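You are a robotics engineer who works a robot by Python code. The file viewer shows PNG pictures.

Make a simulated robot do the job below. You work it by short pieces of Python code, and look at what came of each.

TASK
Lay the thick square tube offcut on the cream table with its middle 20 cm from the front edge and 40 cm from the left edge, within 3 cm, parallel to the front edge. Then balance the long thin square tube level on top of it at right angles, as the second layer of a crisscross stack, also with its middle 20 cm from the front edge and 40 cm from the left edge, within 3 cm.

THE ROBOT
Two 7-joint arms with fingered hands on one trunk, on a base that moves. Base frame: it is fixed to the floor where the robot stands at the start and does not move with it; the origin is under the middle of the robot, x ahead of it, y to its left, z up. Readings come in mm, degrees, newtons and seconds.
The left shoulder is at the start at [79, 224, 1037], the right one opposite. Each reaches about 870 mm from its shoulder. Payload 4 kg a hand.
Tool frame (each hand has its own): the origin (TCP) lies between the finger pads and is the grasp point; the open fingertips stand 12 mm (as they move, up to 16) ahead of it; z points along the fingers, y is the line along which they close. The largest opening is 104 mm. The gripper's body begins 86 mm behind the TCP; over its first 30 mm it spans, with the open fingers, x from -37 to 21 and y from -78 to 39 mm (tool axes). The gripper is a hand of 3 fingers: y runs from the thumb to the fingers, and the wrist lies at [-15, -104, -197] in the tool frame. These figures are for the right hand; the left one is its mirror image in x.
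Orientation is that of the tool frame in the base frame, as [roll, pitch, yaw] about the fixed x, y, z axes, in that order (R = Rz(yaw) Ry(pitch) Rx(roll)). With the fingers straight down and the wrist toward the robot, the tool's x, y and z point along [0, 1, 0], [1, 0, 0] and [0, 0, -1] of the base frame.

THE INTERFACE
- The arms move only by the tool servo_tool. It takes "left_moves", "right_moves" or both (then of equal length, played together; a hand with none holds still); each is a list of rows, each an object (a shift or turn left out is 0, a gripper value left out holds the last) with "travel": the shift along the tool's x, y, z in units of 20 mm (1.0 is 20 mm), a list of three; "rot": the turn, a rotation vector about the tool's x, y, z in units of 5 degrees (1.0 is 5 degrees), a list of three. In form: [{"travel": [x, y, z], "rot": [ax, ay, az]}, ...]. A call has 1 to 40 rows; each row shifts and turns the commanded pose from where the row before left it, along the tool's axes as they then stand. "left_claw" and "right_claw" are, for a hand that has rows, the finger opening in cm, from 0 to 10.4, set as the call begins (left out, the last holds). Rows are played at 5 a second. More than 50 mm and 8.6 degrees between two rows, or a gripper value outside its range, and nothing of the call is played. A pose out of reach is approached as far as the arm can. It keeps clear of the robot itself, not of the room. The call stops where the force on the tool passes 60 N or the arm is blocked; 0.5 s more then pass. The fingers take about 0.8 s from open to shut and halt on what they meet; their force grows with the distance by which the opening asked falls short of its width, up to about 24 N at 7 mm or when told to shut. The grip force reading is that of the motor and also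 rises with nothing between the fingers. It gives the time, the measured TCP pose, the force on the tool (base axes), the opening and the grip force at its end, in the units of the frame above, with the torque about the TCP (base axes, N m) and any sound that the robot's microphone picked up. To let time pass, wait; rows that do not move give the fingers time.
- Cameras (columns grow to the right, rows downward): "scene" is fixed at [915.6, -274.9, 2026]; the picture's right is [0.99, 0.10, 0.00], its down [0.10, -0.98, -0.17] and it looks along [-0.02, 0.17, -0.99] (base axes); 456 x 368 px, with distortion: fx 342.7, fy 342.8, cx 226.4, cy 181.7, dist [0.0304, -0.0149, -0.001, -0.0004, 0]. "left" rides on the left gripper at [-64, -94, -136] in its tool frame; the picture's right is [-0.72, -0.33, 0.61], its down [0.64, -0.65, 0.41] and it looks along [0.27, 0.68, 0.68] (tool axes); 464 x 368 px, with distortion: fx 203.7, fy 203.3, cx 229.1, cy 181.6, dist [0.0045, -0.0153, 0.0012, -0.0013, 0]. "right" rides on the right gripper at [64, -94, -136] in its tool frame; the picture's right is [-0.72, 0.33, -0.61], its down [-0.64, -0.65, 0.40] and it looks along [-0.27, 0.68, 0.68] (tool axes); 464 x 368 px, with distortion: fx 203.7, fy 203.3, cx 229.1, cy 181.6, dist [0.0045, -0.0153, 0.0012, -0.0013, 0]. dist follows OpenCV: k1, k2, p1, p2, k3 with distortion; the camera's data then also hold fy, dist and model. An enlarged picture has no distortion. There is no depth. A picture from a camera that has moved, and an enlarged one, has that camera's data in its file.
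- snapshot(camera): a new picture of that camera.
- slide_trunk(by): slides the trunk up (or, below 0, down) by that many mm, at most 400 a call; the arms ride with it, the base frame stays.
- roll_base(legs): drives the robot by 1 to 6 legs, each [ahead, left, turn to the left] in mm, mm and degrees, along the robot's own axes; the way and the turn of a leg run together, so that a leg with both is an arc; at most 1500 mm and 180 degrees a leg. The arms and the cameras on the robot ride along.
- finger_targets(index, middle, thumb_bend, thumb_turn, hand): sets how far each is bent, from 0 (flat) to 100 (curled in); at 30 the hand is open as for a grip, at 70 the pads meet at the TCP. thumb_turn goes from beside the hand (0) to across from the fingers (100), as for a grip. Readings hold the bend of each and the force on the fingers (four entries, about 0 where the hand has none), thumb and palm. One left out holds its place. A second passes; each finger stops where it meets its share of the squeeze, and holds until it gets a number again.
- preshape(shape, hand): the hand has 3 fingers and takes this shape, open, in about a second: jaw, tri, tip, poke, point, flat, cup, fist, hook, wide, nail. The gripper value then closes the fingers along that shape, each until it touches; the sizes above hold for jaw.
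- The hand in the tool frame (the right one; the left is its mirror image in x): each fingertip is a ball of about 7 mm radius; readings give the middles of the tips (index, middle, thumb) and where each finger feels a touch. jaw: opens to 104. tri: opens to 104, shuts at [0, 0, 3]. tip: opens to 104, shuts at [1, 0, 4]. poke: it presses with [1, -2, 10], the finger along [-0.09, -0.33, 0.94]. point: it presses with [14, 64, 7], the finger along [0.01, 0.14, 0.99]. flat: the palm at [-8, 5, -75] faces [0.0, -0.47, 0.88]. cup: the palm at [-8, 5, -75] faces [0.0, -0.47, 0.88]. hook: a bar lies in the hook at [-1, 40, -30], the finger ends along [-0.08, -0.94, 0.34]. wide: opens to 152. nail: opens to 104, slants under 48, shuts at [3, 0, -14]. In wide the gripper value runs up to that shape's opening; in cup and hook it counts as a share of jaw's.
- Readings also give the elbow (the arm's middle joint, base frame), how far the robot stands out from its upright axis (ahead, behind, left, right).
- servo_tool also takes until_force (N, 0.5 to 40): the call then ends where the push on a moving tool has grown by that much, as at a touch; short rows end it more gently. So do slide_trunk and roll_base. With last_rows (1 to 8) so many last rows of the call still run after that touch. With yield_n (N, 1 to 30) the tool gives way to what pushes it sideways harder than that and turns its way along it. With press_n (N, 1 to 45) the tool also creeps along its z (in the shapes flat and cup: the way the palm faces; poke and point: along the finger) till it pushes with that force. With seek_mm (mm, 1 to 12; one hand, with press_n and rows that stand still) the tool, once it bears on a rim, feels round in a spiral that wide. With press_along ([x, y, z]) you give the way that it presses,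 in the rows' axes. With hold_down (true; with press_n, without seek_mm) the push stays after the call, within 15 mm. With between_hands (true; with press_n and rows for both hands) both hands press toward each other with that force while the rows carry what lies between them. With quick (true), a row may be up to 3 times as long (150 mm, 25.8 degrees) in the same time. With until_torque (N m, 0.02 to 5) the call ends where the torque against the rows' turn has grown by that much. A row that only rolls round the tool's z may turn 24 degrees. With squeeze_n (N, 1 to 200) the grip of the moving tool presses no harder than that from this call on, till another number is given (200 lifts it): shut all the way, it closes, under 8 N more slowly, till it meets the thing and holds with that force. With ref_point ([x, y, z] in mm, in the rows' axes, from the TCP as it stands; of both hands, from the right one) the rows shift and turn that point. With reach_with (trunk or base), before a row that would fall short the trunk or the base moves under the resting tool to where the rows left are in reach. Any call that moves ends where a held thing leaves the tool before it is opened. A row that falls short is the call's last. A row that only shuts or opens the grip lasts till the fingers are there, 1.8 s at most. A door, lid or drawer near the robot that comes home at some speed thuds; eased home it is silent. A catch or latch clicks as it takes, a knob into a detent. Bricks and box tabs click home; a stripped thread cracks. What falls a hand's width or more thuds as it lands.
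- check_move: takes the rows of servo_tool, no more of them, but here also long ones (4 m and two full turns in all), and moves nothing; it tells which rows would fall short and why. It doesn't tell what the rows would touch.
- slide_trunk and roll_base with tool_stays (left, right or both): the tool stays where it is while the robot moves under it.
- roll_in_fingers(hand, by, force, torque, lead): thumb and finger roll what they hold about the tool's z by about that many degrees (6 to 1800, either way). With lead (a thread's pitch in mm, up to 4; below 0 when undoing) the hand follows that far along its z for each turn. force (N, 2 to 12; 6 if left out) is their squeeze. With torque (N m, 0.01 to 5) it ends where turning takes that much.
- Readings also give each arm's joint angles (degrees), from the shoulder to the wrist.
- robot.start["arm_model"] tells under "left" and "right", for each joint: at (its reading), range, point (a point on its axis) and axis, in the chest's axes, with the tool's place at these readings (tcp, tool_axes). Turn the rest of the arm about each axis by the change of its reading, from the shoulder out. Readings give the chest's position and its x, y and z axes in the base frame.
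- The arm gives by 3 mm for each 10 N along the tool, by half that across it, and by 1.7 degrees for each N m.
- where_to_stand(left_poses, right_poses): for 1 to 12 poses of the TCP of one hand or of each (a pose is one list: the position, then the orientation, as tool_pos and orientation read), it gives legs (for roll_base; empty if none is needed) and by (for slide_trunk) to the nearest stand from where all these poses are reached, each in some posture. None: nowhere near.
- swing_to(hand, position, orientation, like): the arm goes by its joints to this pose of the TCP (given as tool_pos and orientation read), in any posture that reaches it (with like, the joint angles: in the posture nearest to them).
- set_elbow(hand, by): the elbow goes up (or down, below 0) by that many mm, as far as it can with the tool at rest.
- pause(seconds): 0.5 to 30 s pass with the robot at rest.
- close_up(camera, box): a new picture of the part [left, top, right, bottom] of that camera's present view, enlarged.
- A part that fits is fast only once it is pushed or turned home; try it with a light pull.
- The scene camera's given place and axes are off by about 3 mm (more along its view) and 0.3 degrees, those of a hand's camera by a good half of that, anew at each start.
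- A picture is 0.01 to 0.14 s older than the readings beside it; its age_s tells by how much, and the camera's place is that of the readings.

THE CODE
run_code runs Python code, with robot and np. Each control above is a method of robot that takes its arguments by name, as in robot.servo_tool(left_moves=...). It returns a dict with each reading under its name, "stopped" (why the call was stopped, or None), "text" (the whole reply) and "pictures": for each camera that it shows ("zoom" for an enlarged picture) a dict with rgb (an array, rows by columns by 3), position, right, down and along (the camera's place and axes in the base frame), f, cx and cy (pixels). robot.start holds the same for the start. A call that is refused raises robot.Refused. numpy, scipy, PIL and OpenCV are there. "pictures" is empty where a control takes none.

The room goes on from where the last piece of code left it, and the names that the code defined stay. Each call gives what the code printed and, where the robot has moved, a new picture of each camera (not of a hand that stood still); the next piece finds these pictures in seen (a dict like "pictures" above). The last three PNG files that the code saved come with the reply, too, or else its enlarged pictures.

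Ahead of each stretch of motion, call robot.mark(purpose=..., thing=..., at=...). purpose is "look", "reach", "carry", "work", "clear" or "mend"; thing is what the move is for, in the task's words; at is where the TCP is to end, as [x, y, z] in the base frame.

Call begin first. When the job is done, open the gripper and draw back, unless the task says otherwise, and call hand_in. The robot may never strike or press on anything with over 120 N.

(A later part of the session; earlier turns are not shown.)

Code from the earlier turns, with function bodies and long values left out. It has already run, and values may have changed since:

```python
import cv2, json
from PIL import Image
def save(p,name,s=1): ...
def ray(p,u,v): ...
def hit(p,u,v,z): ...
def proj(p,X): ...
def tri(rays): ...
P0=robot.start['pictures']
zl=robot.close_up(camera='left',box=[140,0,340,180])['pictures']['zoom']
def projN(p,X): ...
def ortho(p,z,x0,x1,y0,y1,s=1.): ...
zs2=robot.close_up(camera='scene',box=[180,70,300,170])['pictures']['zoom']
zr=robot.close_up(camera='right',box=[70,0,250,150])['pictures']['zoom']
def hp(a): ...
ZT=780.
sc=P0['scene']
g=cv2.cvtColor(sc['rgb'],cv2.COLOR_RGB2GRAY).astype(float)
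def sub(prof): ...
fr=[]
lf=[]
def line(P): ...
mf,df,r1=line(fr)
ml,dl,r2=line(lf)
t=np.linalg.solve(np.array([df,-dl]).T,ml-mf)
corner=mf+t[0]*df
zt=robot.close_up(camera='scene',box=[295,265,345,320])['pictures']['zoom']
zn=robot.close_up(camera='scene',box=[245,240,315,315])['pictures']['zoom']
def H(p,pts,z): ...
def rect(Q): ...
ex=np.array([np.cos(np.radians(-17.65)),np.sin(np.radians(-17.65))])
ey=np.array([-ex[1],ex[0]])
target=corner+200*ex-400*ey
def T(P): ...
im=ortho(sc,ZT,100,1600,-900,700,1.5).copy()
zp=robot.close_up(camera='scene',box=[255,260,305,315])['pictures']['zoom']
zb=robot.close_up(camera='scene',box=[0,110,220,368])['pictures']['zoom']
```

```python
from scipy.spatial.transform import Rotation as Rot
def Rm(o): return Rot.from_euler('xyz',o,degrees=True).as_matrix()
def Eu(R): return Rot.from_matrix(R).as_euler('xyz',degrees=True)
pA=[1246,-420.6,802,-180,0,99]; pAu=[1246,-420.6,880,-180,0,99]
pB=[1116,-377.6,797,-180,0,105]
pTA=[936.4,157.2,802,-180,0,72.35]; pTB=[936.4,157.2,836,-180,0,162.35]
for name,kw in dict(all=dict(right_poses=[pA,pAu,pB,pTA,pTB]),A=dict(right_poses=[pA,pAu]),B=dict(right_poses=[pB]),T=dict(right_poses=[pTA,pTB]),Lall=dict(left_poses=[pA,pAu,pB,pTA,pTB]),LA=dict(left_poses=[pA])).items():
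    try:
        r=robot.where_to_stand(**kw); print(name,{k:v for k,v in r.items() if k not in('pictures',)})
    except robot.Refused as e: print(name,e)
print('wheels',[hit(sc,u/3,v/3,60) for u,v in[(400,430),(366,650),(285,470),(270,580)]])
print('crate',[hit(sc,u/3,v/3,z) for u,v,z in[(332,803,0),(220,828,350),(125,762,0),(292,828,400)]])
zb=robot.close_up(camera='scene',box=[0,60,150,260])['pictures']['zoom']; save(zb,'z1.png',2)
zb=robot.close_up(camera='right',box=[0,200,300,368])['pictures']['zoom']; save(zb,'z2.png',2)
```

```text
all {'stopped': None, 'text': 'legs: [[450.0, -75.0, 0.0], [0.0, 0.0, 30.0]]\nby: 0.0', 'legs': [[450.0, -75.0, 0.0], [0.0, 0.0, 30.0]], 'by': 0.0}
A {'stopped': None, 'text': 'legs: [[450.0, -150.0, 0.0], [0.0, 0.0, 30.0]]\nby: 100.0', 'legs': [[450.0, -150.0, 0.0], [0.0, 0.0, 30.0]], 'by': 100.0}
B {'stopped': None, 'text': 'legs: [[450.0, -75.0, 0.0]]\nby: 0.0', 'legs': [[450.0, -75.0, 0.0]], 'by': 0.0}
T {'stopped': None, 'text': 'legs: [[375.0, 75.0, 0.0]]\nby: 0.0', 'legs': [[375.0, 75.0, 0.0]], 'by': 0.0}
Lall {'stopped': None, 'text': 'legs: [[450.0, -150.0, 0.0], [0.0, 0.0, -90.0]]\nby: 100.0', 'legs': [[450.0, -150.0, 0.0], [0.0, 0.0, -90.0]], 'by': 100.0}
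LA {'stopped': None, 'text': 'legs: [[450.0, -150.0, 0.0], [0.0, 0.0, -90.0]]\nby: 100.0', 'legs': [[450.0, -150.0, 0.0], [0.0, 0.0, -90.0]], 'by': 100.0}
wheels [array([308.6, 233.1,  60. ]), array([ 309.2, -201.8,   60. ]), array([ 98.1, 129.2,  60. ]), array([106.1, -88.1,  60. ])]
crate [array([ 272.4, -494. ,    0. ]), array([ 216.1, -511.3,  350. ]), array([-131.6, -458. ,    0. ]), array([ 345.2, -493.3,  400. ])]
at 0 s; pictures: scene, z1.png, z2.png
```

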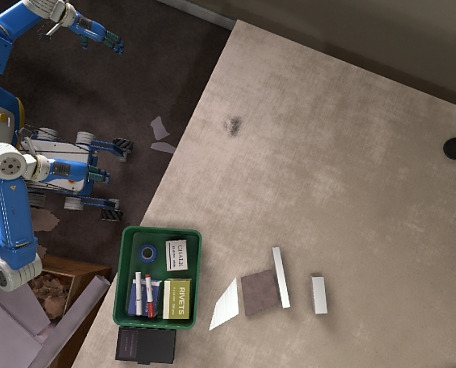

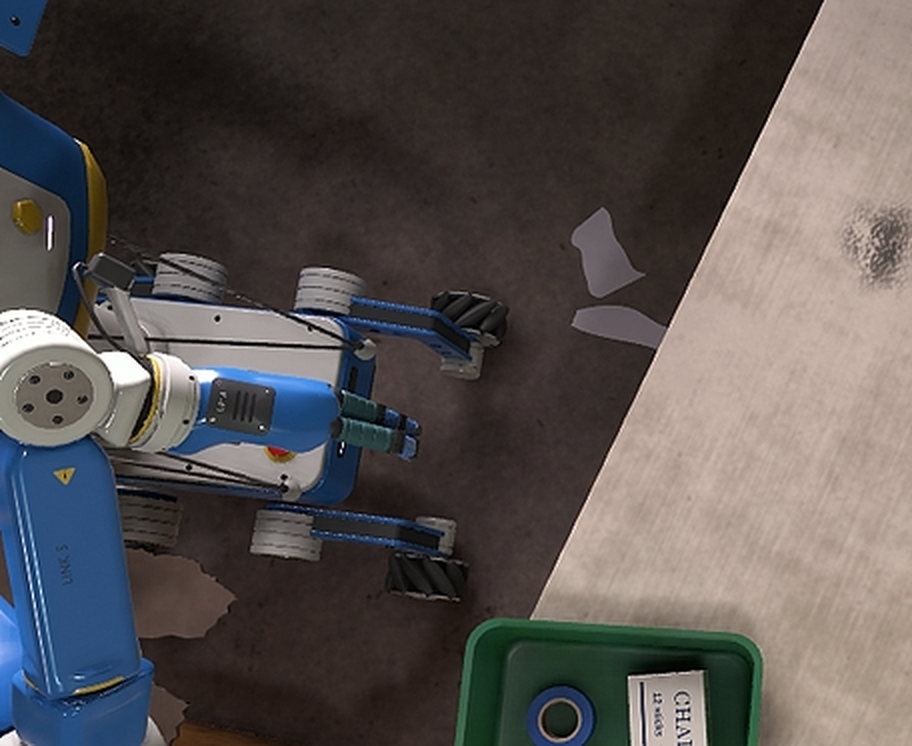

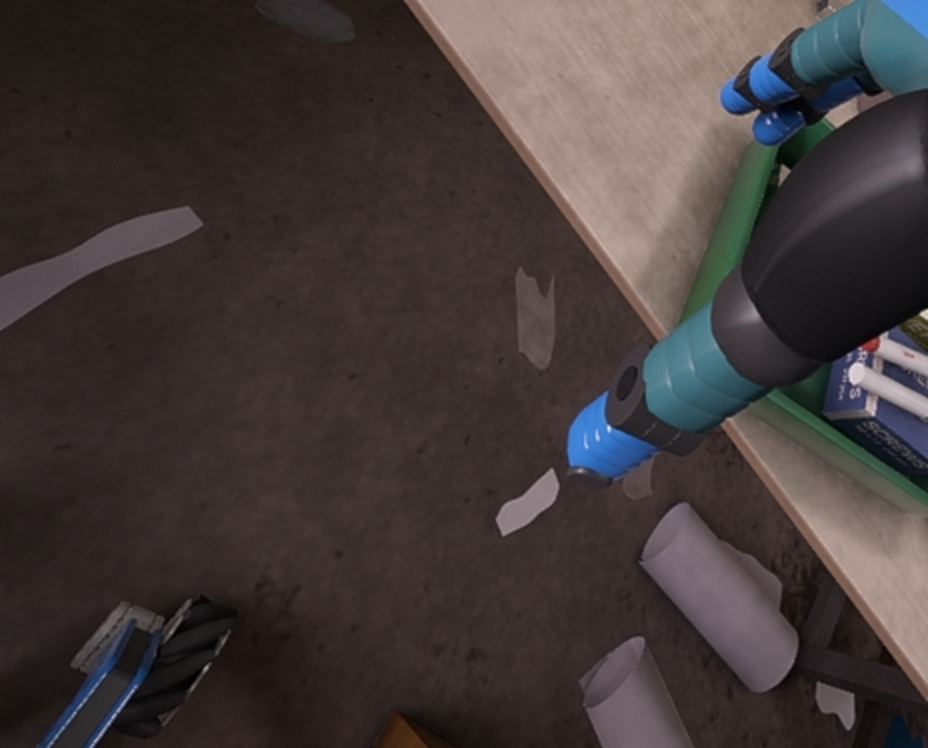

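```python
print('rolls',H(zb,[(645,545),(690,505),(765,690),(797,645),(585,685),(640,638),(398,714),(800,660)],50))
print('crate corner',tri([ray(zb,199,357),ray(sc,332/3,803/3)]))
a=ortho(P0['right'],0,-200,1400,-1200,900,3);b=ortho(sc,0,-200,1400,-1200,900,3);c=ortho(P0['left'],0,-200,1400,-1200,900,3)
def foot(x,y,h,im):
    R=Rot.from_euler('z',h,degrees=True).as_matrix()[:2,:2]
    Q=np.array([[334,250],[334,-250],[-334,-250],[-334,250]])@R.T+[x,y]
    cv2.polylines(im,[np.stack([(Q[:,0]+200)/3,(900-Q[:,1])/3],1).astype(np.int32)],True,(255,255,0),1)
ims=[]
for im in (a,b,c):
    im=np.clip(im*1.8,0,255).astype('u1').copy();foot(0,0,0,im);foot(450,-75,30,im);ims.append(im)
Image.fromarray(np.hstack(ims)).save('o.png')
AM=robot.start['arm_model']
def fk(q,hand='right',pts=False):
    m=AM[hand];R=np.eye(3);t=np.zeros(3);P=[]
    for i in range(7):
        p=np.array(m['point'][i]);ax=np.array(m['axis'][i]);P.append(R@p+t)
        Ri=Rot.from_rotvec(ax/np.linalg.norm(ax)*np.radians(q[i]-m['at'][i])).as_matrix()
        t=t+R@(p-Ri@p);R=R@Ri
    X=R@np.array(m['tcp'])+t;Rt=R@np.array(m['tool_axes']).T
    return (X,Rt,np.array(P)) if pts else (X,Rt)
from scipy.optimize import least_squares
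def ik(pose,stand,zc=1035,q0=None,hand='right',w=.02):
    Rb=Rot.from_euler('z',stand[2],degrees=True).as_matrix();c=np.array([stand[0],stand[1],zc])+Rb@[2.5,0,0]
    X=Rb.T@(np.array(pose[:3])-c);R=Rb.T@Rm(pose[3:])
    rg=np.array(AM[hand]['range']);q0=np.clip(np.array(AM[hand]['at'] if q0 is None else q0,float),rg[:,0]+.1,rg[:,1]-.1)
    def f(q):
        x,r=fk(q,hand);return np.r_[x-X,3*np.degrees(Rot.from_matrix(r@R.T).as_rotvec()),w*(q-q0)]
    s=least_squares(f,q0,bounds=(rg[:,0],rg[:,1]));x,r,P=fk(s.x,hand,True)
    return s.x,np.linalg.norm(s.fun[:6]),P@Rb.T+c
for st in [(450,-75,30),(470,-75,25),(450,-75,20),(480,-50,30),(450,-100,30)]:
    print(st,T(st[:2]))
    for n,p in dict(A=pA,Au=pAu,TA=pTA,B=pB,TB=pTB).items():
        q,e,P=ik(p,st);print('  ',n,q,round(e,1),'elbow',P[3])
```

```text
rolls [[  589.6  -766.8    50. ]
 [  684.9  -832.9    50. ]
 [  489.9 -1122.3    50. ]
 [  576.2 -1180.6    50. ]
 [  387.   -750.5    50. ]
 [  470.2  -820.9    50. ]
 [  280.   -491.     50. ]
 [  557.3 -1195.9    50. ]]
crate corner (array([ 282.1, -492.2,   41.4]), [4.2, 4.2])
(450, -75, 30) [-193.1  768.8]
   A [  9.   72.   11.2  68.1  66.3 -64.2  -1.2] 0.0 elbow [ 828.2 -468.2  949. ]
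   Au [ 14.4  74.9  16.   68.4  65.  -74.4  -1.5] 0.0 elbow [ 841.5 -464.3  972.8]
   TA [  75.2   31.5  -70.7  103.4   51.6 -115.   126. ] 0.0 elbow [ 941.6 -127.7  998.5]
   B [ 50.1 120.  -84.5 106.4  95.9 -19.8  18.9] 0.1 elbow [ 757.9 -497.2 1164.5]
   TB [ 53.7  45.9 -43.6 114.6  59.1 -75.5  26.1] 0.0 elbow [ 938.6 -252.9  937. ]
(470, -75, 25) [-174.   762.7]
   A [ 14.6  73.3   0.7  72.3  68.1 -62.3   3.4] 0.0 elbow [ 828.9 -490.4  957.8]
   Au [ 20.   75.9   5.3  72.7  67.9 -72.4   2.9] 0.0 elbow [ 840.6 -487.4  981.1]
   TA [  77.9   24.   -72.2  100.6   51.6 -115.   126.3] 0.0 elbow [ 942.8 -127.3  999.2]
   B [ 44.3 116.2 -74.1 109.2  87.6 -22.8  26.8] 0.0 elbow [ 759.7 -518.2 1156.1]
   TB [ 57.8  39.4 -47.7 113.2  57.7 -76.   27.3] 0.0 elbow [ 945.9 -252.2  936.6]
(450, -75, 20) [-193.1  768.8]
   A [ 33.6  70.8 -18.3  63.2  70.3 -59.7   1.3] 0.0 elbow [ 826.2 -480.   971.7]
   Au [ 39.9  74.2 -16.9  63.7  71.2 -68.    1.5] 0.0 elbow [ 833.7 -480.  1003.1]
   TA [  75.3   17.   -67.5   93.1   43.4 -115.   116.4] 0.0 elbow [ 901.5 -138.4  975.8]
   B [ 32.7 104.4 -52.5 102.4  85.2 -32.5  24.8] 0.0 elbow [ 744.1 -538.3 1110.5]
   TB [ 61.2  33.4 -49.3 105.2  59.2 -74.2  21.3] 0.0 elbow [ 912.  -254.   938.8]
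(480, -50, 30) [-172.1  735.9]
   A [ 20.1 104.9 -48.1  74.6 115.7 -31.4  -3.4] 0.1 elbow [ 842.4 -461.7 1106.4]
   Au [ 43.1 110.8 -64.4  75.6 117.3 -39.6  -4. ] 0.1 elbow [ 830.  -459.7 1139.5]
   TA [  78.1   34.5  -75.2  111.8   57.5 -115.   134.6] 0.0 elbow [ 977.  -111.9 1017.5]
   B [-11.5  45.9  45.5 107.9  53.4 -87.5  -4.9] 0.0 elbow [ 743.7 -440.1  829.7]
   TB [ 51.1  49.  -43.  123.   58.3 -77.1  30.7] 0.0 elbow [ 965.1 -249.5  935.1]
(450, -100, 30) [-185.5  792.6]
   A [  9.6  72.4   8.4  71.4  65.4 -63.9   3.6] 0.0 elbow [ 830.1 -492.1  950.5]
   Au [ 15.1  74.8  13.5  71.7  64.3 -74.3   2.8] 0.0 elbow [ 843.5 -487.4  972.4]
   TA [  75.7   27.2  -69.8   97.7   49.9 -115.   123.9] 0.0 elbow [ 933.  -130.6  993.8]
   B [ 46.3 118.8 -78.8 108.8  87.  -21.4  29.7] 0.0 elbow [ 764.9 -519.3 1163.6]
   TB [ 56.5  42.4 -45.6 110.6  58.  -75.3  26.5] 0.0 elbow [ 940.7 -253.4  939.1]
at 0 s; pictures: o.png
```

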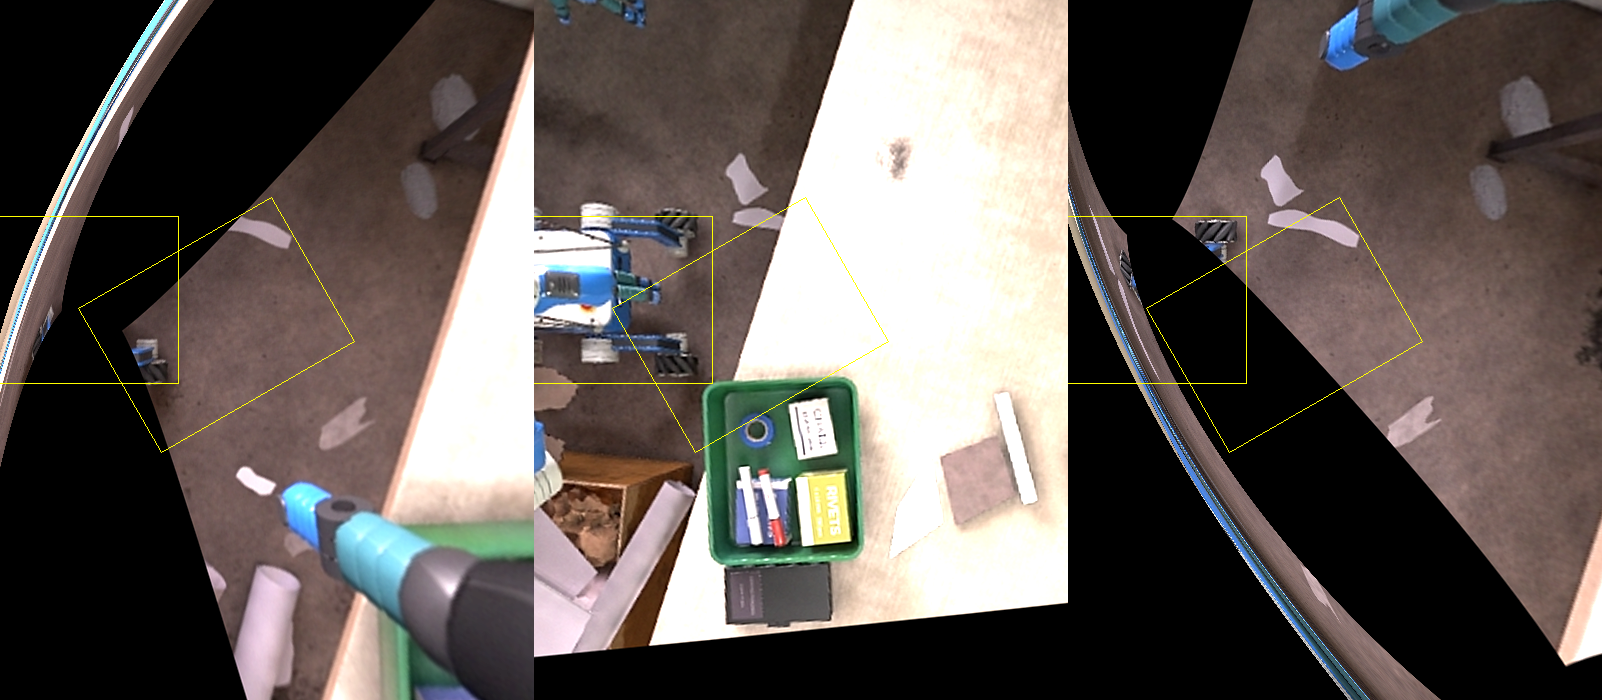

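```python
def rows_from(p,R,poses):
    rows=[];p=np.array(p,float)
    for q,Q in poses:
        rows.append({'travel':(R.T@(q-p)/20).tolist(),'rot':(np.degrees(Rot.from_matrix(R.T@Q).as_rotvec())/5).tolist()});p,R=np.array(q,float),Q
    return rows
def to_local(pose,st,dz):
    Rb=Rot.from_euler('z',st[2],degrees=True).as_matrix()
    return Rb.T@(np.array(pose[:3],float)-[st[0],st[1],dz]),Rb.T@Rm(pose[3:])
def up(p,d): p=list(p);p[2]+=d;return p
seq=[up(pA,90),pA,up(pA,90),up(pTA,70),pTA,up(pTA,90),up(pB,90),pB,up(pB,100),up(pTB,60),pTB,up(pTB,120)]
S0=robot.start
for st,dz in [((440,-40,25),0),((440,-40,25),80),((440,-40,25),140),((450,-50,20),80),((450,-50,30),80)]:
    r=robot.check_move(right_moves=rows_from(S0['right_tool_pos'],Rm(S0['right_orientation']),[to_local(p,st,dz) for p in seq]))
    print(st,dz,r['text'])
    q=None
    for n,p in dict(A=pA,TA=pTA,B=pB,TB=pTB).items():
        q,e,P=ik(p,st,zc=1035+dz);print('  ',n,q,round(e,1),'elbow',P[3])
print('box rim corner',tri([ray(P0['right'],960/3,960/3),ray(sc,347/3,972/3)]))
```

```text
(440, -40, 25) 0 every row is in reach
right fingertips at the last pose, as now bent (base frame): [[566.0, 15.0, 954.0], [580.0, 4.0, 953.0], [492.0, -75.0, 955.0]]
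   A [ 24.8  73.8  -7.2  56.9  73.9 -59.9  -7.6] 0.0 elbow [ 825.3 -437.1  972.6]
   TA [  73.5   30.4  -69.   104.8   48.3 -115.   121.5] 0.0 elbow [ 922.8 -133.7  987.9]
   B [ 42.7 113.2 -73.   98.8 104.4 -23.3   7.7] 0.1 elbow [ 742.2 -482.  1144.9]
   TB [ 53.9  44.5 -43.4 113.6  61.3 -74.9  21.1] 0.0 elbow [ 911.4 -252.5  934. ]
(440, -40, 25) 80 every row is in reach
right fingertips at the last pose, as now bent (base frame): [[566.0, 15.0, 874.0], [580.0, 4.0, 873.0], [492.0, -75.0, 875.0]]
   A [ 23.3  68.4 -11.   51.7  74.4 -51.5 -11.2] 0.0 elbow [ 825.7 -425.3 1021.6]
   TA [  57.6   24.1  -64.2  100.4   28.8 -114.7  113.3] 0.0 elbow [ 890.6 -140.6  975.3]
   B [ 22.3 104.5 -59.3  94.5  93.2 -16.4  15.8] 0.1 elbow [ 765.3 -483.  1180.8]
   TB [ 48.5  44.3 -50.6 111.   54.5 -65.5  20.3] 0.0 elbow [ 897.7 -264.2  986.7]
(440, -40, 25) 140 every row is in reach
right fingertips at the last pose, as now bent (base frame): [[566.0, 15.0, 814.0], [580.0, 4.0, 813.0], [492.0, -75.0, 815.0]]
   A [ 24.8  63.  -13.4  43.6  75.6 -45.8 -17.4] 0.0 elbow [ 832.7 -405.5 1058.2]
   TA [  53.1   22.3  -67.7   95.1   23.6 -108.4  113.9] 0.0 elbow [ 875.4 -143.8 1008.9]
   B [ 10.   94.7 -47.3  88.8  82.1 -16.5  19.9] 0.1 elbow [ 769.6 -487.6 1185. ]
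   TB [ 45.3  43.1 -55.8 106.9  49.8 -58.3  19.6] 0.0 elbow [ 887.2 -266.6 1027.6]
(450, -50, 20) 80 every row is in reach
right fingertips at the last pose, as now bent (base frame): [[557.0, 77.0, 874.0], [571.0, 68.0, 873.0], [490.0, -19.0, 875.0]]
   A [ 30.5  65.5 -18.9  54.4  71.7 -51.5  -6.9] 0.0 elbow [ 824.6 -444.4 1020.1]
   TA [  61.3   16.5  -66.9   94.6   28.9 -113.1  112.6] 0.0 elbow [ 882.4 -142.4  980.9]
   B [ 17.6  96.  -44.   95.6  79.4 -26.9  22.5] 0.0 elbow [ 750.1 -518.4 1139.5]
   TB [ 53.2  36.6 -54.4 106.6  53.8 -65.8  19.8] 0.0 elbow [ 895.7 -263.8  984.9]
(450, -50, 30) 80 every row is in reach
right fingertips at the last pose, as now bent (base frame): [[562.0, -21.0, 874.0], [574.0, -33.0, 873.0], [480.0, -104.0, 875.0]]
   A [  7.8  69.8   3.6  59.7  71.7 -52.9  -7.8] 0.0 elbow [ 824.3 -439.9 1013. ]
   TA [  59.3   29.9  -67.3  104.4   34.8 -115.   121.1] 0.0 elbow [ 923.1 -133.7  993.4]
   B [ 32.  112.2 -78.5  99.5  93.8  -7.8  19.9] 0.1 elbow [ 790.8 -466.8 1215.5]
   TB [ 45.4  49.2 -49.  115.7  52.7 -65.8  25.1] 0.0 elbow [ 921.6 -265.4  990.1]
box rim corner (array([ 587.2, -574.7,  855.3]), [2.0, 2.0])
at 0 s; pictures: scene
```

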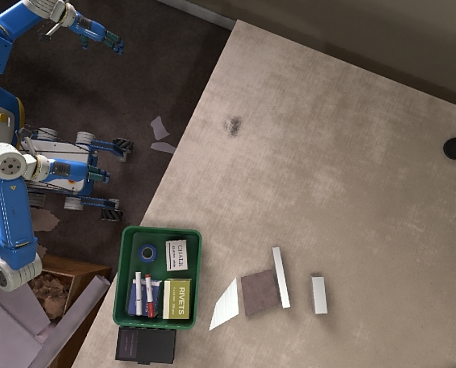

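```python
def show(r,h='right'):
    print({k:r[k] for k in r if k in('stopped','t','robot x, y, heading','chest position','sound') or (k.startswith(h) and k.split('_',1)[1] in('tool_pos','orientation','force','ft_torque','width','finger_force','elbow','joint angles','finger forces','fingertips'))})
th=np.radians(25);a,b=np.sin(th)/th,(1-np.cos(th))/th
v=np.linalg.solve([[a,-b],[b,a]],[445,-45]);print(v)
robot.mark(purpose='reach',thing='thick square tube offcut',at=[948,41,1153])
r=robot.slide_trunk(by=100);show(r)
if not r['stopped']:
    r=robot.roll_base(legs=[[float(v[0]),float(v[1]),25]]);print(r['text'])
```

```text
[ 428.1 -141.4]
{'stopped': None, 't': 1.8, 'right_tool_pos': [493.1, -134.6, 1151.3], 'right_orientation': [-180.0, 0.1, 90.0], 'right_force': [0.4, 0.3, 0.0], 'right_ft_torque': [-0.01, -0.01, 0.0], 'right_width': 103.6, 'right_finger_force': 0.0, 'right_finger forces': [0.0, 0.1, 0.1, 0.0, 0.1, 0.1], 'right_fingertips': [[6.2, 57.8, 3.0], [-10.7, 58.6, 3.5], [-0.2, -58.8, 1.7]], 'right_joint angles': [75.3, 54.9, -27.3, 121.6, 71.5, -115.5, 67.0], 'right_elbow': [351.6, -408.2, 1162.0], 'robot x, y, heading': [0.2, -0.5, -0.0], 'chest position': [2.9, 1.6, 1131.8]}
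t: 4.9
left_tool_pos: [711.1, 417.4, 1064.1]
left_orientation: [-179.9, 0.1, 114.6]
left_force: [0.2, -0.5, -0.1]
left_ft_torque: [0.02, -0.04, 0.02]
left_width: 103.5
left_finger_force: 0.0
left_shape: jaw
left_bend: [30.0, 30.0, 30.0, 97.0]
left_finger forces: [0.0, 0.0, 0.1, 0.1, 0.0, 0.0]
left_fingertips: [[-5.7, 58.2, 2.6], [10.5, 58.8, 3.9], [-0.1, -59.2, 1.5]]
left_joint angles: [26.5, 62.3, 15.7, 135.2, 69.1, -112.5, 41.3]
left_elbow: [421.1, 494.2, 1026.5]
right_tool_pos: [945.5, 37.5, 1151.7]
right_orientation: [-179.9, 0.2, 114.6]
right_force: [0.2, -0.9, -0.5]
right_ft_torque: [-0.02, -0.04, -0.01]
right_width: 103.6
right_finger_force: 0.1
right_shape: jaw
right_bend: [30.0, 30.0, 30.0, 97.0]
right_finger forces: [0.0, 0.0, 0.1, 0.0, 0.0, 0.0]
right_fingertips: [[6.2, 57.8, 3.0], [-10.7, 58.6, 3.5], [-0.2, -58.8, 1.7]]
right_joint angles: [75.4, 54.9, -27.3, 121.5, 71.5, -115.5, 66.9]
right_elbow: [930.1, -271.8, 1166.4]
trunk travel left (down, up): [-548.0, 392.0]
robot x, y, heading: [442.9, -47.2, 24.6]
stands out: [568.0, 335.0, 583.0, 486.0]
chest position: [446.5, -44.7, 1132.2]
chest axes: [[0.9089, 0.4171, -0.0027], [-0.4171, 0.9089, -0.0005], [0.0023, 0.0016, 1.0]]
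at 5 s; pictures: scene, right, left
```

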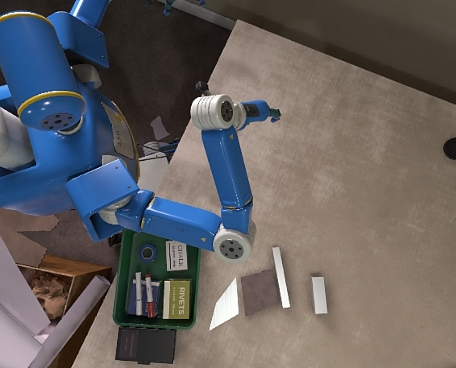

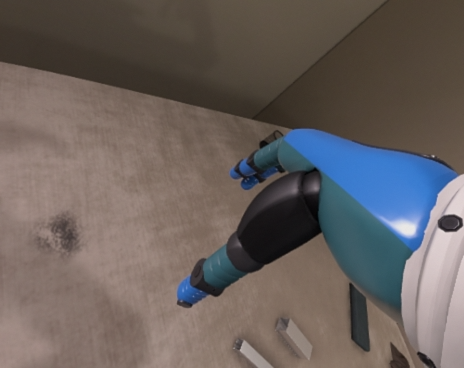

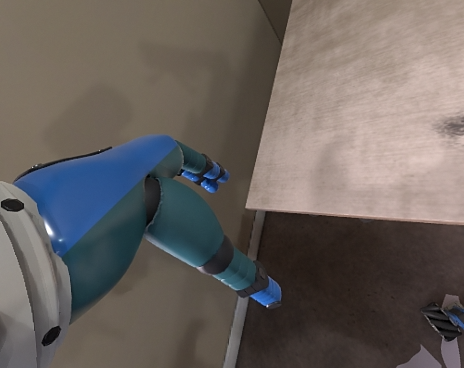

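```python
P1=dict(seen)
print('corner',hit(P1['left'],246,207,ZT),tri([ray(P1['left'],246,207),ray(sc,237.5,19.5)]))
zr1=robot.close_up(camera='right',box=[220,295,330,368])['pictures']['zoom']
zr2=robot.close_up(camera='right',box=[10,180,130,290])['pictures']['zoom']
def boxpts(c,ang,L,W,z0):
    d=np.array([np.cos(np.radians(ang)),np.sin(np.radians(ang)),0]);n=np.array([-d[1],d[0],0])
    return np.array([[c[0],c[1],z0+k*W]+i*L/2*d+j*W/2*n for k in(0,1) for i,j in((1,1),(1,-1),(-1,-1),(-1,1))])
def draw(p,boxes,name,s=2):
    im=np.array(Image.fromarray(p['rgb']).resize((p['rgb'].shape[1]*s,p['rgb'].shape[0]*s),Image.LANCZOS))
    for B in boxes:
        u,v=projN(p,B);U=np.stack([(u+.5)*s-.5,(v+.5)*s-.5],1)
        for i,j in[(0,1),(1,2),(2,3),(3,0),(4,5),(5,6),(6,7),(7,4),(0,4),(1,5),(2,6),(3,7)]:
            cv2.line(im,tuple(np.round(U[i]).astype(int).tolist()),tuple(np.round(U[j]).astype(int).tolist()),(255,0,0),1)
    Image.fromarray(im).save(name)
bA=boxpts([1246,-420.6],99.03,118,39.2,ZT);bB=boxpts([1115.3,-377.2],104.98,202.2,24.3,ZT)
draw(zr1,[bA,bB],'z1.png');save(zr1,'z2.png',2)
for z in range(770,792,3):
    A,B=[hp(ortho(p,z,840,1000,60,240)) for p in (zs2,zr2)]
    print(z,round(float((A*B).mean()),3),np.array(cv2.phaseCorrelate(A,B)[0]))
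```

```text
corner [869.7 590.8 780. ] (array([869. , 591.1, 782.6]), [1.7, 1.7])
770 0.71 [4.7 2.9]
773 0.724 [-34.7  -5.2]
776 0.719 [-2.2  0.1]
779 0.7 [-0.4  1.3]
782 0.676 [-1.4  0.4]
785 0.65 [-0.6  0.4]
788 0.622 [-0.8  1.5]
791 0.595 [-1.   1.7]
at 5 s; pictures: z1.png, z2.png
```

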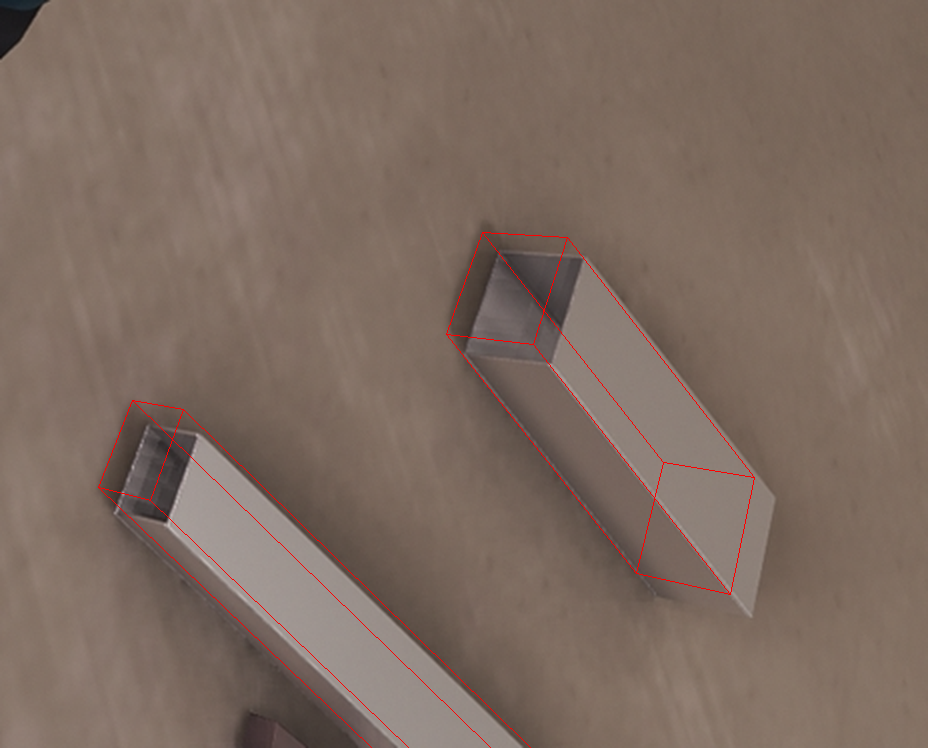

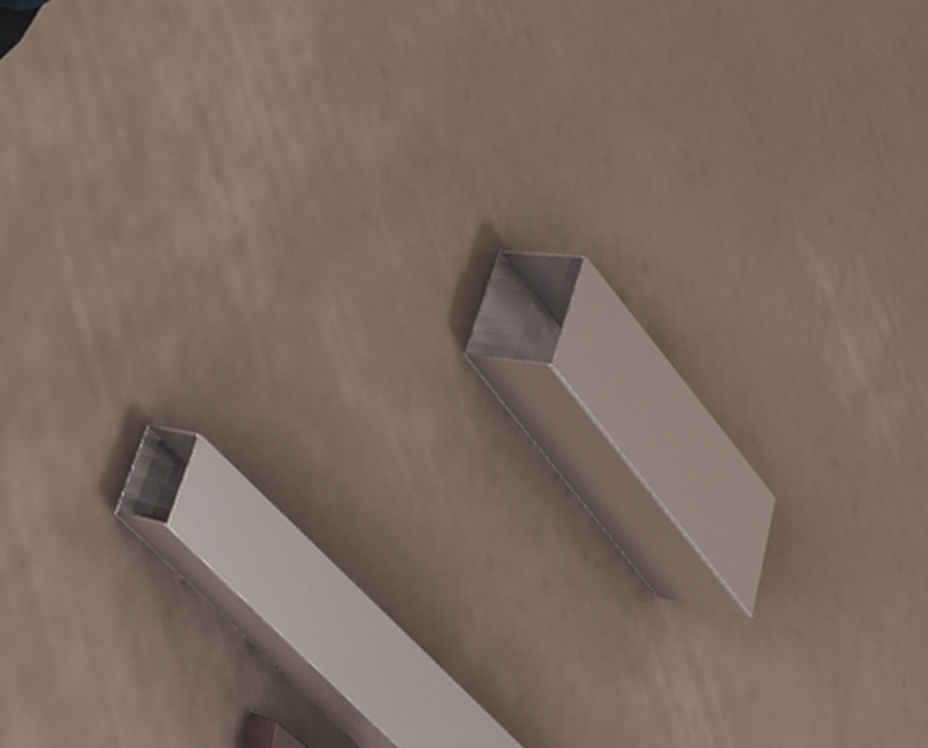

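```python
print('A top',H(zr1,[(552,364),(584,258),(775,497),(752,617)],ZT+39.2))
print('A bot',H(zr1,[(466,352),(500,252),(657,596)],ZT))
print(bA)
print('B top',H(zr1,[(168,524),(197,434)],ZT+24.3),'bot',H(zr1,[(116,513),(148,426)],ZT))
print(bB)
print('plate corner bottom',H(zr1,[(250,714)],ZT),'top',[H(zr1,[(274,720)],ZT+h)[0] for h in(6,8,10,12,14)])
Image.fromarray(np.hstack([ortho(p,ZT,820,1000,60,240,.4) for p in (zs2,zr2,P1['left'])])).save('o.png')
```

```text
A top [[1220.  -375.8  819.2]
 [1257.9 -369.6  819.2]
 [1278.3 -488.   819.2]
 [1239.1 -494.6  819.2]]
A bot [[1220.9 -376.2  780. ]
 [1258.4 -370.1  780. ]
 [1239.  -494.6  780. ]]
[[1217.4 -365.4  780. ]
 [1256.1 -359.3  780. ]
 [1274.6 -475.8  780. ]
 [1235.9 -481.9  780. ]
 [1217.4 -365.4  819.2]
 [1256.1 -359.3  819.2]
 [1274.6 -475.8  819.2]
 [1235.9 -481.9  819.2]]
B top [[1078.4 -291.6  804.3]
 [1100.7 -284.5  804.3]] bot [[1078.2 -292.2  780. ]
 [1101.1 -285.7  780. ]]
[[1077.4 -282.7  780. ]
 [1100.9 -276.4  780. ]
 [1153.2 -471.7  780. ]
 [1129.7 -478.   780. ]
 [1077.4 -282.7  804.3]
 [1100.9 -276.4  804.3]
 [1153.2 -471.7  804.3]
 [1129.7 -478.   804.3]]
plate corner bottom [[1082.8 -365.1  780. ]] top [array([1085.4, -368.5,  786. ]), array([1084.4, -366.8,  788. ]), array([1083.4, -365.1,  790. ]), array([1082.4, -363.4,  792. ]), array([1081.4, -361.7,  794. ])]
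at 5 s; pictures: o.png
```

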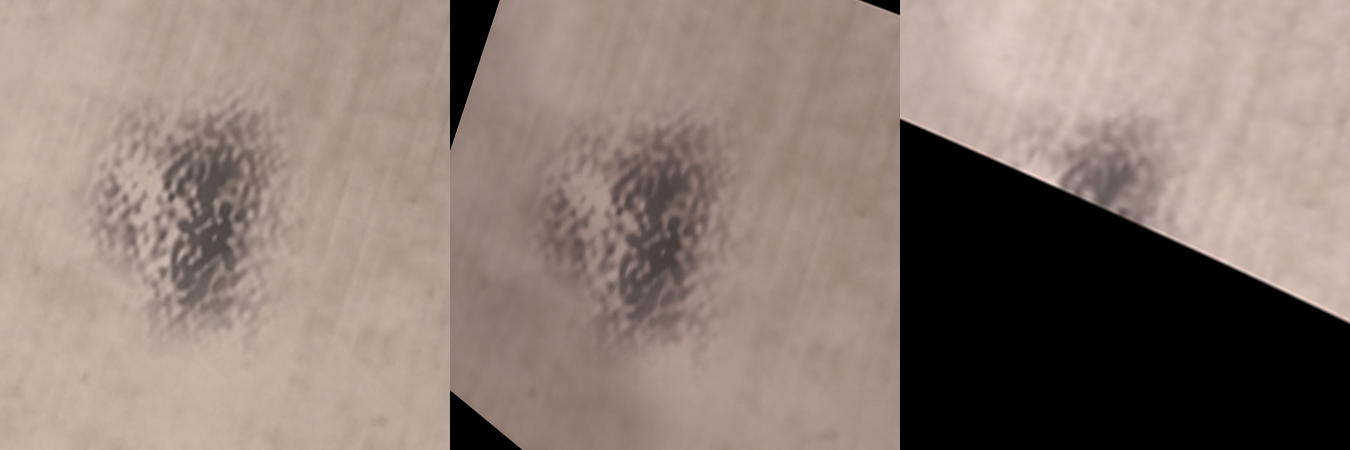

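```python
from scipy.spatial.transform import Slerp
from scipy.special import comb
def cur(r,h='right'): return np.array(r[h+'_tool_pos'],float),Rm(r[h+'_orientation'])
def bez(C,t):
    C=np.array(C,float);n=len(C)-1
    return sum(comb(n,i)*(t**i*(1-t)**(n-i))[:,None]*C[i] for i in range(n+1))
def along(P,R0,R1,step=42,rspan=(0,1),ease=(.2,.25),dmax=7.5):
    s=np.r_[0,np.cumsum(np.linalg.norm(np.diff(P,axis=0),axis=1))];L=s[-1]
    t=np.linspace(0,1,400);vel=np.minimum(1,np.minimum(.15+t/max(ease[0],1e-6),.15+(1-t)/max(ease[1],1e-6)));u=np.r_[0,np.cumsum(vel[1:])];u/=u[-1]
    sl=Slerp([0,1],Rot.from_matrix([R0,R1]))
    for n in range(2,41):
        f=np.interp(np.arange(n+1)/n,t,u)
        X=np.stack([np.interp(f*L,s,P[:,k]) for k in range(3)],1)
        g=np.clip((f-rspan[0])/(rspan[1]-rspan[0]),0,1);Rs=sl(g)
        if np.linalg.norm(np.diff(X,axis=0),axis=1).max()<=step and np.degrees((Rs[:-1].inv()*Rs[1:]).magnitude()).max()<=dmax: break
    return [(X[i],Rs[i].as_matrix()) for i in range(1,n+1)]
tt=np.linspace(0,1,200)
def down(yaw): return Rm([180,0,yaw])
p,R=cur(r)
hA=np.array([1247,-428,875.])
poses=along(bez([p,[1150,-280,1080],hA+[0,0,110],hA],tt),R,down(99),rspan=(0,.85))
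rows=rows_from(p,R,poses);print(len(rows),robot.check_move(right_moves=rows)['text'])
robot.mark(purpose='reach',thing='thick square tube offcut',at=[1247,-428,807])
r=robot.servo_tool(right_moves=rows,right_claw=7.0);show(r)
```

```text
19 every row is in reach
right fingertips at the last pose, as now bent (base frame): [[1304.0, -414.0, 873.0], [1307.0, -431.0, 872.0], [1189.0, -438.0, 874.0]]
Traceback (most recent call last):
  File "code12", line 24, in <module>
    r=robot.servo_tool(right_moves=rows,right_claw=7.0);show(r)
                                                        ~~~~^^^
  File "code9", line 2, in show
    print({k:r[k] for k in r if k in('stopped','t','robot x, y, heading','chest position','sound') or (k.startswith(h) and k.split('_',1)[1] in('tool_pos','orientation','force','ft_torque','width','finger_force','elbow','joint angles','finger forces','fingertips'))})
                                                                                                                           ~~~~~~~~~~~~~~^^^
IndexError: list index out of range
at 10 s; pictures: scene, right
```

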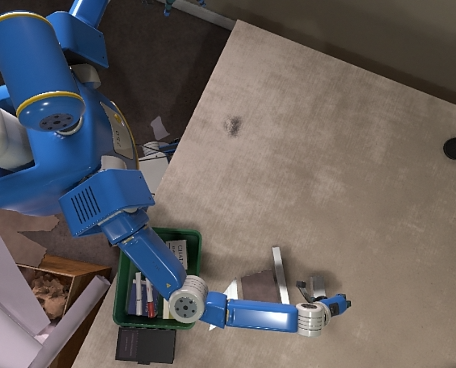

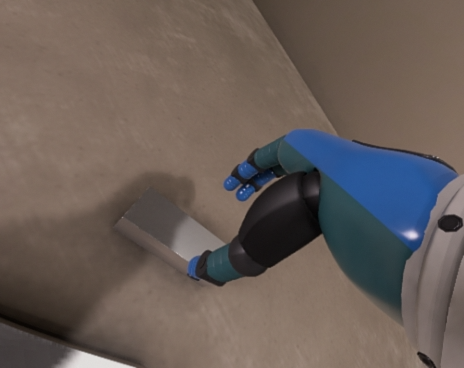

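```python
print(r['text'])
def show(r,h='right'):
    print({k:r[k] for k in r if k in('stopped','t','chest position','sound') or (k.startswith(h+'_') and k[len(h)+1:] in('tool_pos','orientation','force','ft_torque','width','finger_force','elbow','joint angles','finger forces','fingertips'))})
P2=dict(seen)
za=robot.close_up(camera='right',box=[90,165,260,305])['pictures']['zoom']
bA=boxpts([1247,-428],99.03,118,39.2,782)
draw(za,[bA],'z1.png');save(za,'z2.png',2)
```

```text
t: 9.9
left_tool_pos: [711.9, 415.8, 1064.5]
left_orientation: [-179.9, 0.0, 114.7]
left_force: [0.0, 0.1, -0.8]
left_ft_torque: [0.02, 0.02, -0.01]
left_width: 103.5
left_finger_force: 0.0
left_shape: jaw
left_bend: [30.0, 30.0, 30.0, 97.0]
left_finger forces: [0.0, 0.1, 0.0, 0.0, 0.1, 0.0]
left_fingertips: [[-5.7, 58.2, 2.6], [10.5, 58.8, 3.9], [-0.1, -59.2, 1.5]]
left_joint angles: [25.8, 62.2, 15.6, 135.4, 68.7, -112.0, 41.2]
left_elbow: [416.4, 495.3, 1028.7]
right_tool_pos: [1248.3, -430.2, 876.6]
right_orientation: [-179.8, -0.1, 99.0]
right_force: [0.8, -0.1, -0.2]
right_ft_torque: [-0.04, -0.02, -0.01]
right_width: 72.6
right_finger_force: 0.1
right_shape: jaw
right_bend: [43.0, 43.0, 42.0, 99.0]
right_finger forces: [0.0, 0.0, 0.0, 0.1, 0.0, 0.0]
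right_fingertips: [[5.8, 42.2, 4.5], [-10.9, 42.2, 4.4], [0.3, -41.3, 3.8]]
right_joint angles: [24.4, 72.3, -8.6, 55.5, 74.4, -57.4, -8.7]
right_elbow: [827.8, -441.9, 1064.8]
right joints allow a turn about the tool's z of: [100.0, -30.0]
trunk travel left (down, up): [-548.0, 392.0]
robot x, y, heading: [442.8, -47.2, 24.5]
stands out: [640.0, 334.0, 581.0, 730.0]
chest position: [445.7, -46.5, 1135.7]
chest axes: [[0.9089, 0.417, -0.0019], [-0.417, 0.9089, 0.0008], [0.0021, 0.0001, 1.0]]
at 10 s; pictures: z1.png, z2.png
```

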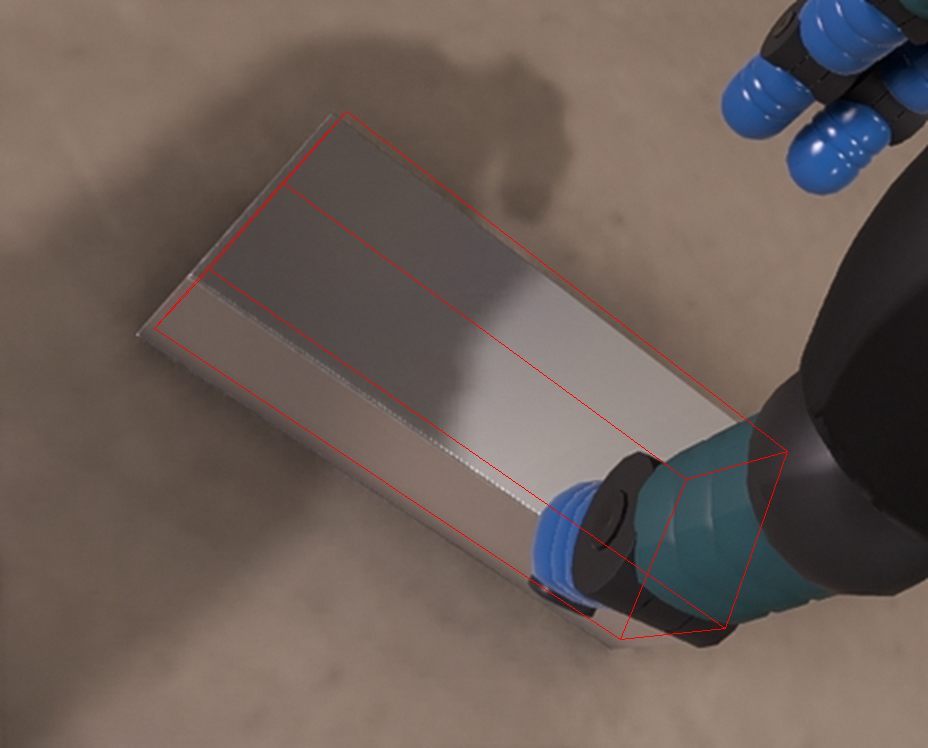

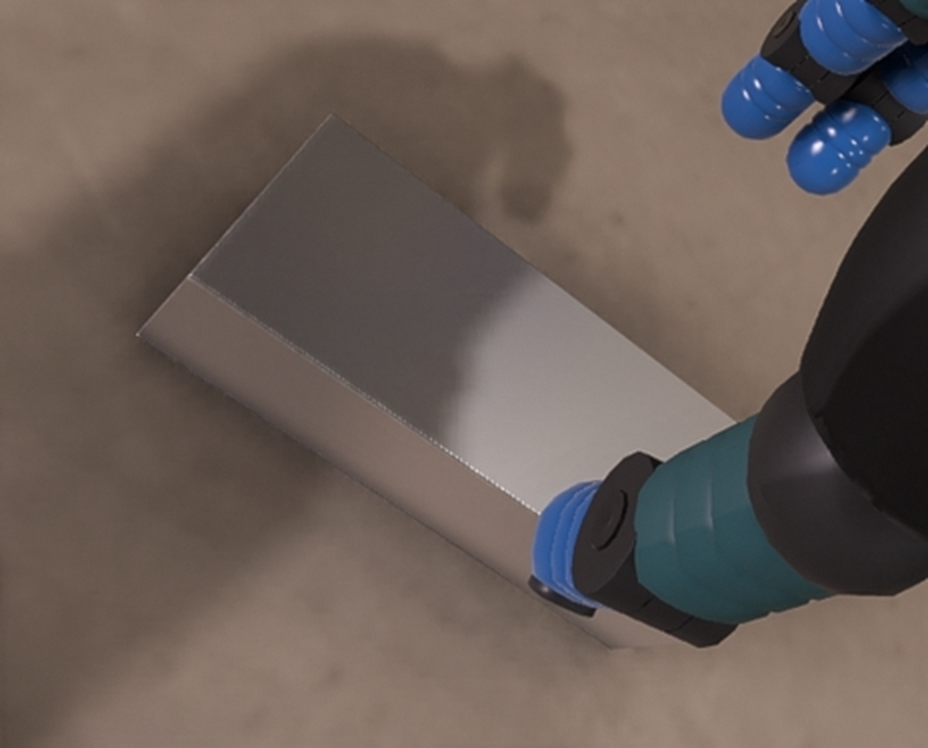

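```python
def pert(p,x):
    # x: shift (cam axes, mm), rotation (cam axes, deg)
    B=np.array([p['right'],p['down'],p['along']]).T;Bn=B@Rot.from_rotvec(np.radians(x[3:6])).as_matrix()
    q=dict(p);q['position']=np.array(p['position'])+B@x[:3];q['right'],q['down'],q['along']=Bn.T;return q
def px(pts): return (np.array(pts,float)+.5)/2-.5
obs=[('s',zt,'A',[4,5,6,7,0,1,3],px([(349,166),(504,157),(553,651),(394,660),(313,151),(463,141),(356,628)])),
('s',zn,'B',[4,5,6,7,0,3],px([(379,79),(447,69),(555,664),(485,676),(370,76),(473,660)])),
('r',zr1,'A',[4,5,6,7,0,1,3],px([(552,364),(584,258),(775,497),(752,617),(466,352),(500,252),(657,596)])),
('r',zr1,'B',[4,5,0,1],px([(168,524),(197,434),(116,513),(148,426)])),
('r',za,'A',[4,5,0,3],px([(190,276),(332,114),(137,334),(612,648)]))]
def fit(obs,x0=None):
    pics=[];[pics.append(id(o[1])) for o in obs if o[0]=='r' and id(o[1]) not in pics]
    def f(x):
        bx={'A':boxpts(x[0:2],x[2],x[3],x[4],x[10]),'B':boxpts(x[5:7],x[7],x[8],x[9],x[10])}
        res=[x[11:14]/[3,3,5],x[14:17]/.3,x[17:20]/1.8,x[20:23]/.18,x[23:]/np.tile([.7,.7,.7,.1,.1,.1],len(pics))]
        for c,p,o,idx,uv in obs:
            if c=='s': q=pert(p,x[11:17])
            else: k=23+6*pics.index(id(p));q=pert(p,x[17:23]+x[k:k+6])
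            u,v=projN(q,bx[o][idx]);res.append((np.stack([u,v],1)-uv).ravel()/.8)
        return np.concatenate(res)
    s=least_squares(f,np.r_[1246,-426,99,118,39,1115,-384,105,202,24.3,781,np.zeros(12+6*len(pics))])
    sd=np.sqrt(np.diag(np.linalg.inv(s.jac.T@s.jac)))
    print('A',s.x[:5],'B',s.x[5:10],'zt',s.x[10].round(1),'sd',sd[:11],'cost',round(s.cost,1));print(np.round(s.x[11:23],2).tolist());return s.x
X=fit(obs)
print('corner by corrected scene',hit(pert(sc,X[11:17]),*proj(sc,[*corner,780]),X[10]),'target',hit(pert(sc,X[11:17]),*proj(sc,[*target,780]),X[10]))
```

```text
A [1243.9 -426.2   99.   118.1   39. ] B [1112.9 -382.3  104.9  202.3   23.8] zt 782.7 sd [2.1 2.  0.2 0.4 0.2 1.9 1.9 0.2 0.6 0.3 2.2] cost 9.7
[-0.71, 0.23, -2.72, -0.19, -0.08, 0.09, -0.35, -0.03, 0.2, 0.03, -0.06, 0.12]
corner by corrected scene [866.  592.  782.7] target [934.6 151.7 782.7]
at 10 s; pictures: none, as the robot has not moved
```

```python
ZT=782.7
cmdp,cmdR=hA.copy(),down(99)
def go(P,R1,claw=None,step=42,rspan=(0,1),ease=(.2,.25),**kw):
    global r
    p,R=cur(r)
    poses=along(P,R,R1,step=step,rspan=rspan,ease=ease)
    rows=rows_from(p,R,poses)
    if claw is not None: kw['right_claw']=claw
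    r=robot.servo_tool(right_moves=rows,**kw);print(len(rows),'rows');show(r);return r
Z={'travel':[0,0,0],'rot':[0,0,0]}
p,R=cur(r)
gA=np.array([1244,-425.5,807])
go(bez([p,gA+[0,0,35],gA],tt),down(99),step=20)
if not r['stopped']:
    r=robot.servo_tool(right_moves=[Z],right_claw=0);print(r['text'])
```

```text
5 rows
{'stopped': None, 't': 11.4, 'right_tool_pos': [1242.7, -425.8, 806.6], 'right_orientation': [179.8, -0.1, 98.9], 'right_force': [0.2, -0.5, -0.1], 'right_ft_torque': [0.0, 0.01, -0.01], 'right_width': 72.6, 'right_finger_force': 0.0, 'right_finger forces': [0.0, 0.0, 0.0, 0.0, 0.0, 0.0], 'right_fingertips': [[5.8, 42.2, 4.5], [-10.9, 42.2, 4.4], [0.3, -41.3, 3.8]], 'right_joint angles': [21.2, 67.0, -9.2, 53.7, 72.7, -50.6, -10.3], 'right_elbow': [820.9, -433.3, 1031.1], 'chest position': [445.8, -46.5, 1135.7]}
t: 13.8
left_tool_pos: [712.2, 415.7, 1064.4]
left_orientation: [-179.9, 0.0, 114.6]
left_force: [-0.7, -0.1, -0.2]
left_mean force: [-0.02, 0.02, -0.03]
left_ft_torque: [0.03, -0.02, -0.02]
left_width: 103.5
left_finger_force: 0.1
left_shape: jaw
left_bend: [30.0, 30.0, 30.0, 97.0]
left_finger forces: [0.0, 0.1, 0.0, 0.1, 0.1, 0.0]
left_fingertips: [[-5.7, 58.2, 2.6], [10.5, 58.8, 3.9], [-0.1, -59.2, 1.5]]
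left_joint angles: [25.8, 62.2, 15.6, 135.4, 68.7, -112.0, 41.2]
left_elbow: [416.4, 495.3, 1028.7]
right_tool_pos: [1243.8, -423.1, 806.4]
right_orientation: [179.8, -0.1, 98.9]
right_force: [-0.4, -0.7, 0.3]
right_mean force: [-0.02, 0.06, -0.09]
right_ft_torque: [0.0, 0.01, -0.03]
right_width: 30.4
right_finger_force: 24.4
right_shape: jaw
right_bend: [60.0, 59.0, 55.0, 100.0]
right_finger forces: [16.7, 5.5, 0.1, 0.0, 22.2, 0.0]
right_fingertips: [[7.9, 19.1, 3.7], [-11.4, 21.2, 2.8], [0.2, -28.5, 2.8]]
right_touch: [[7.0, 16.0, 4.0], [-10.7, 17.2, 2.6], [-0.3, -24.1, 3.3]]
right_joint angles: [21.2, 67.0, -9.2, 53.8, 72.6, -50.6, -10.2]
right_elbow: [820.9, -433.3, 1031.1]
right joints allow a turn about the tool's z of: [100.0, -30.0]
trunk travel left (down, up): [-548.0, 392.0]
robot x, y, heading: [442.8, -47.2, 24.5]
stands out: [627.0, 334.0, 581.0, 722.0]
chest position: [445.9, -46.6, 1135.7]
chest axes: [[0.9089, 0.417, -0.0021], [-0.417, 0.9089, 0.0009], [0.0023, 0.0, 1.0]]
at 14 s; pictures: scene, right
```

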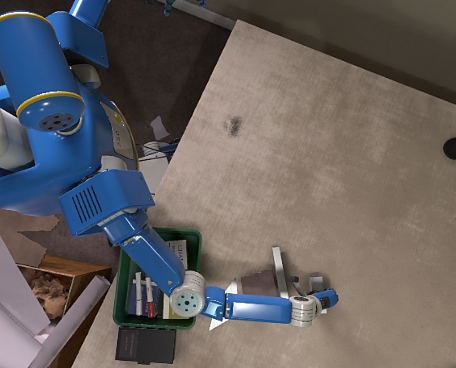

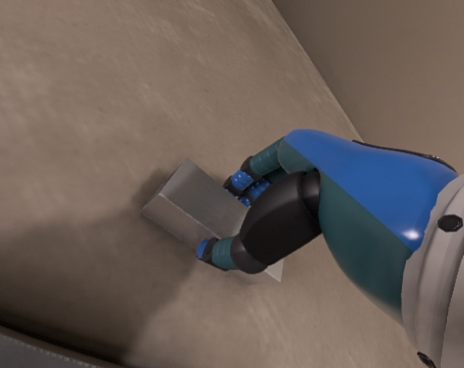

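```python
rgA=r
zg=robot.close_up(camera='right',box=[130,150,300,290])['pictures']['zoom']
p,R=cur(r)
cA=p+R@[-2.5,-3.7,0];print(cA)
draw(zg,[boxpts(cA,99,118,39,ZT)],'z1.png');save(zg,'z2.png',2)
```

```text
[1240.5 -426.1  806.4]
at 14 s; pictures: z1.png, z2.png
```

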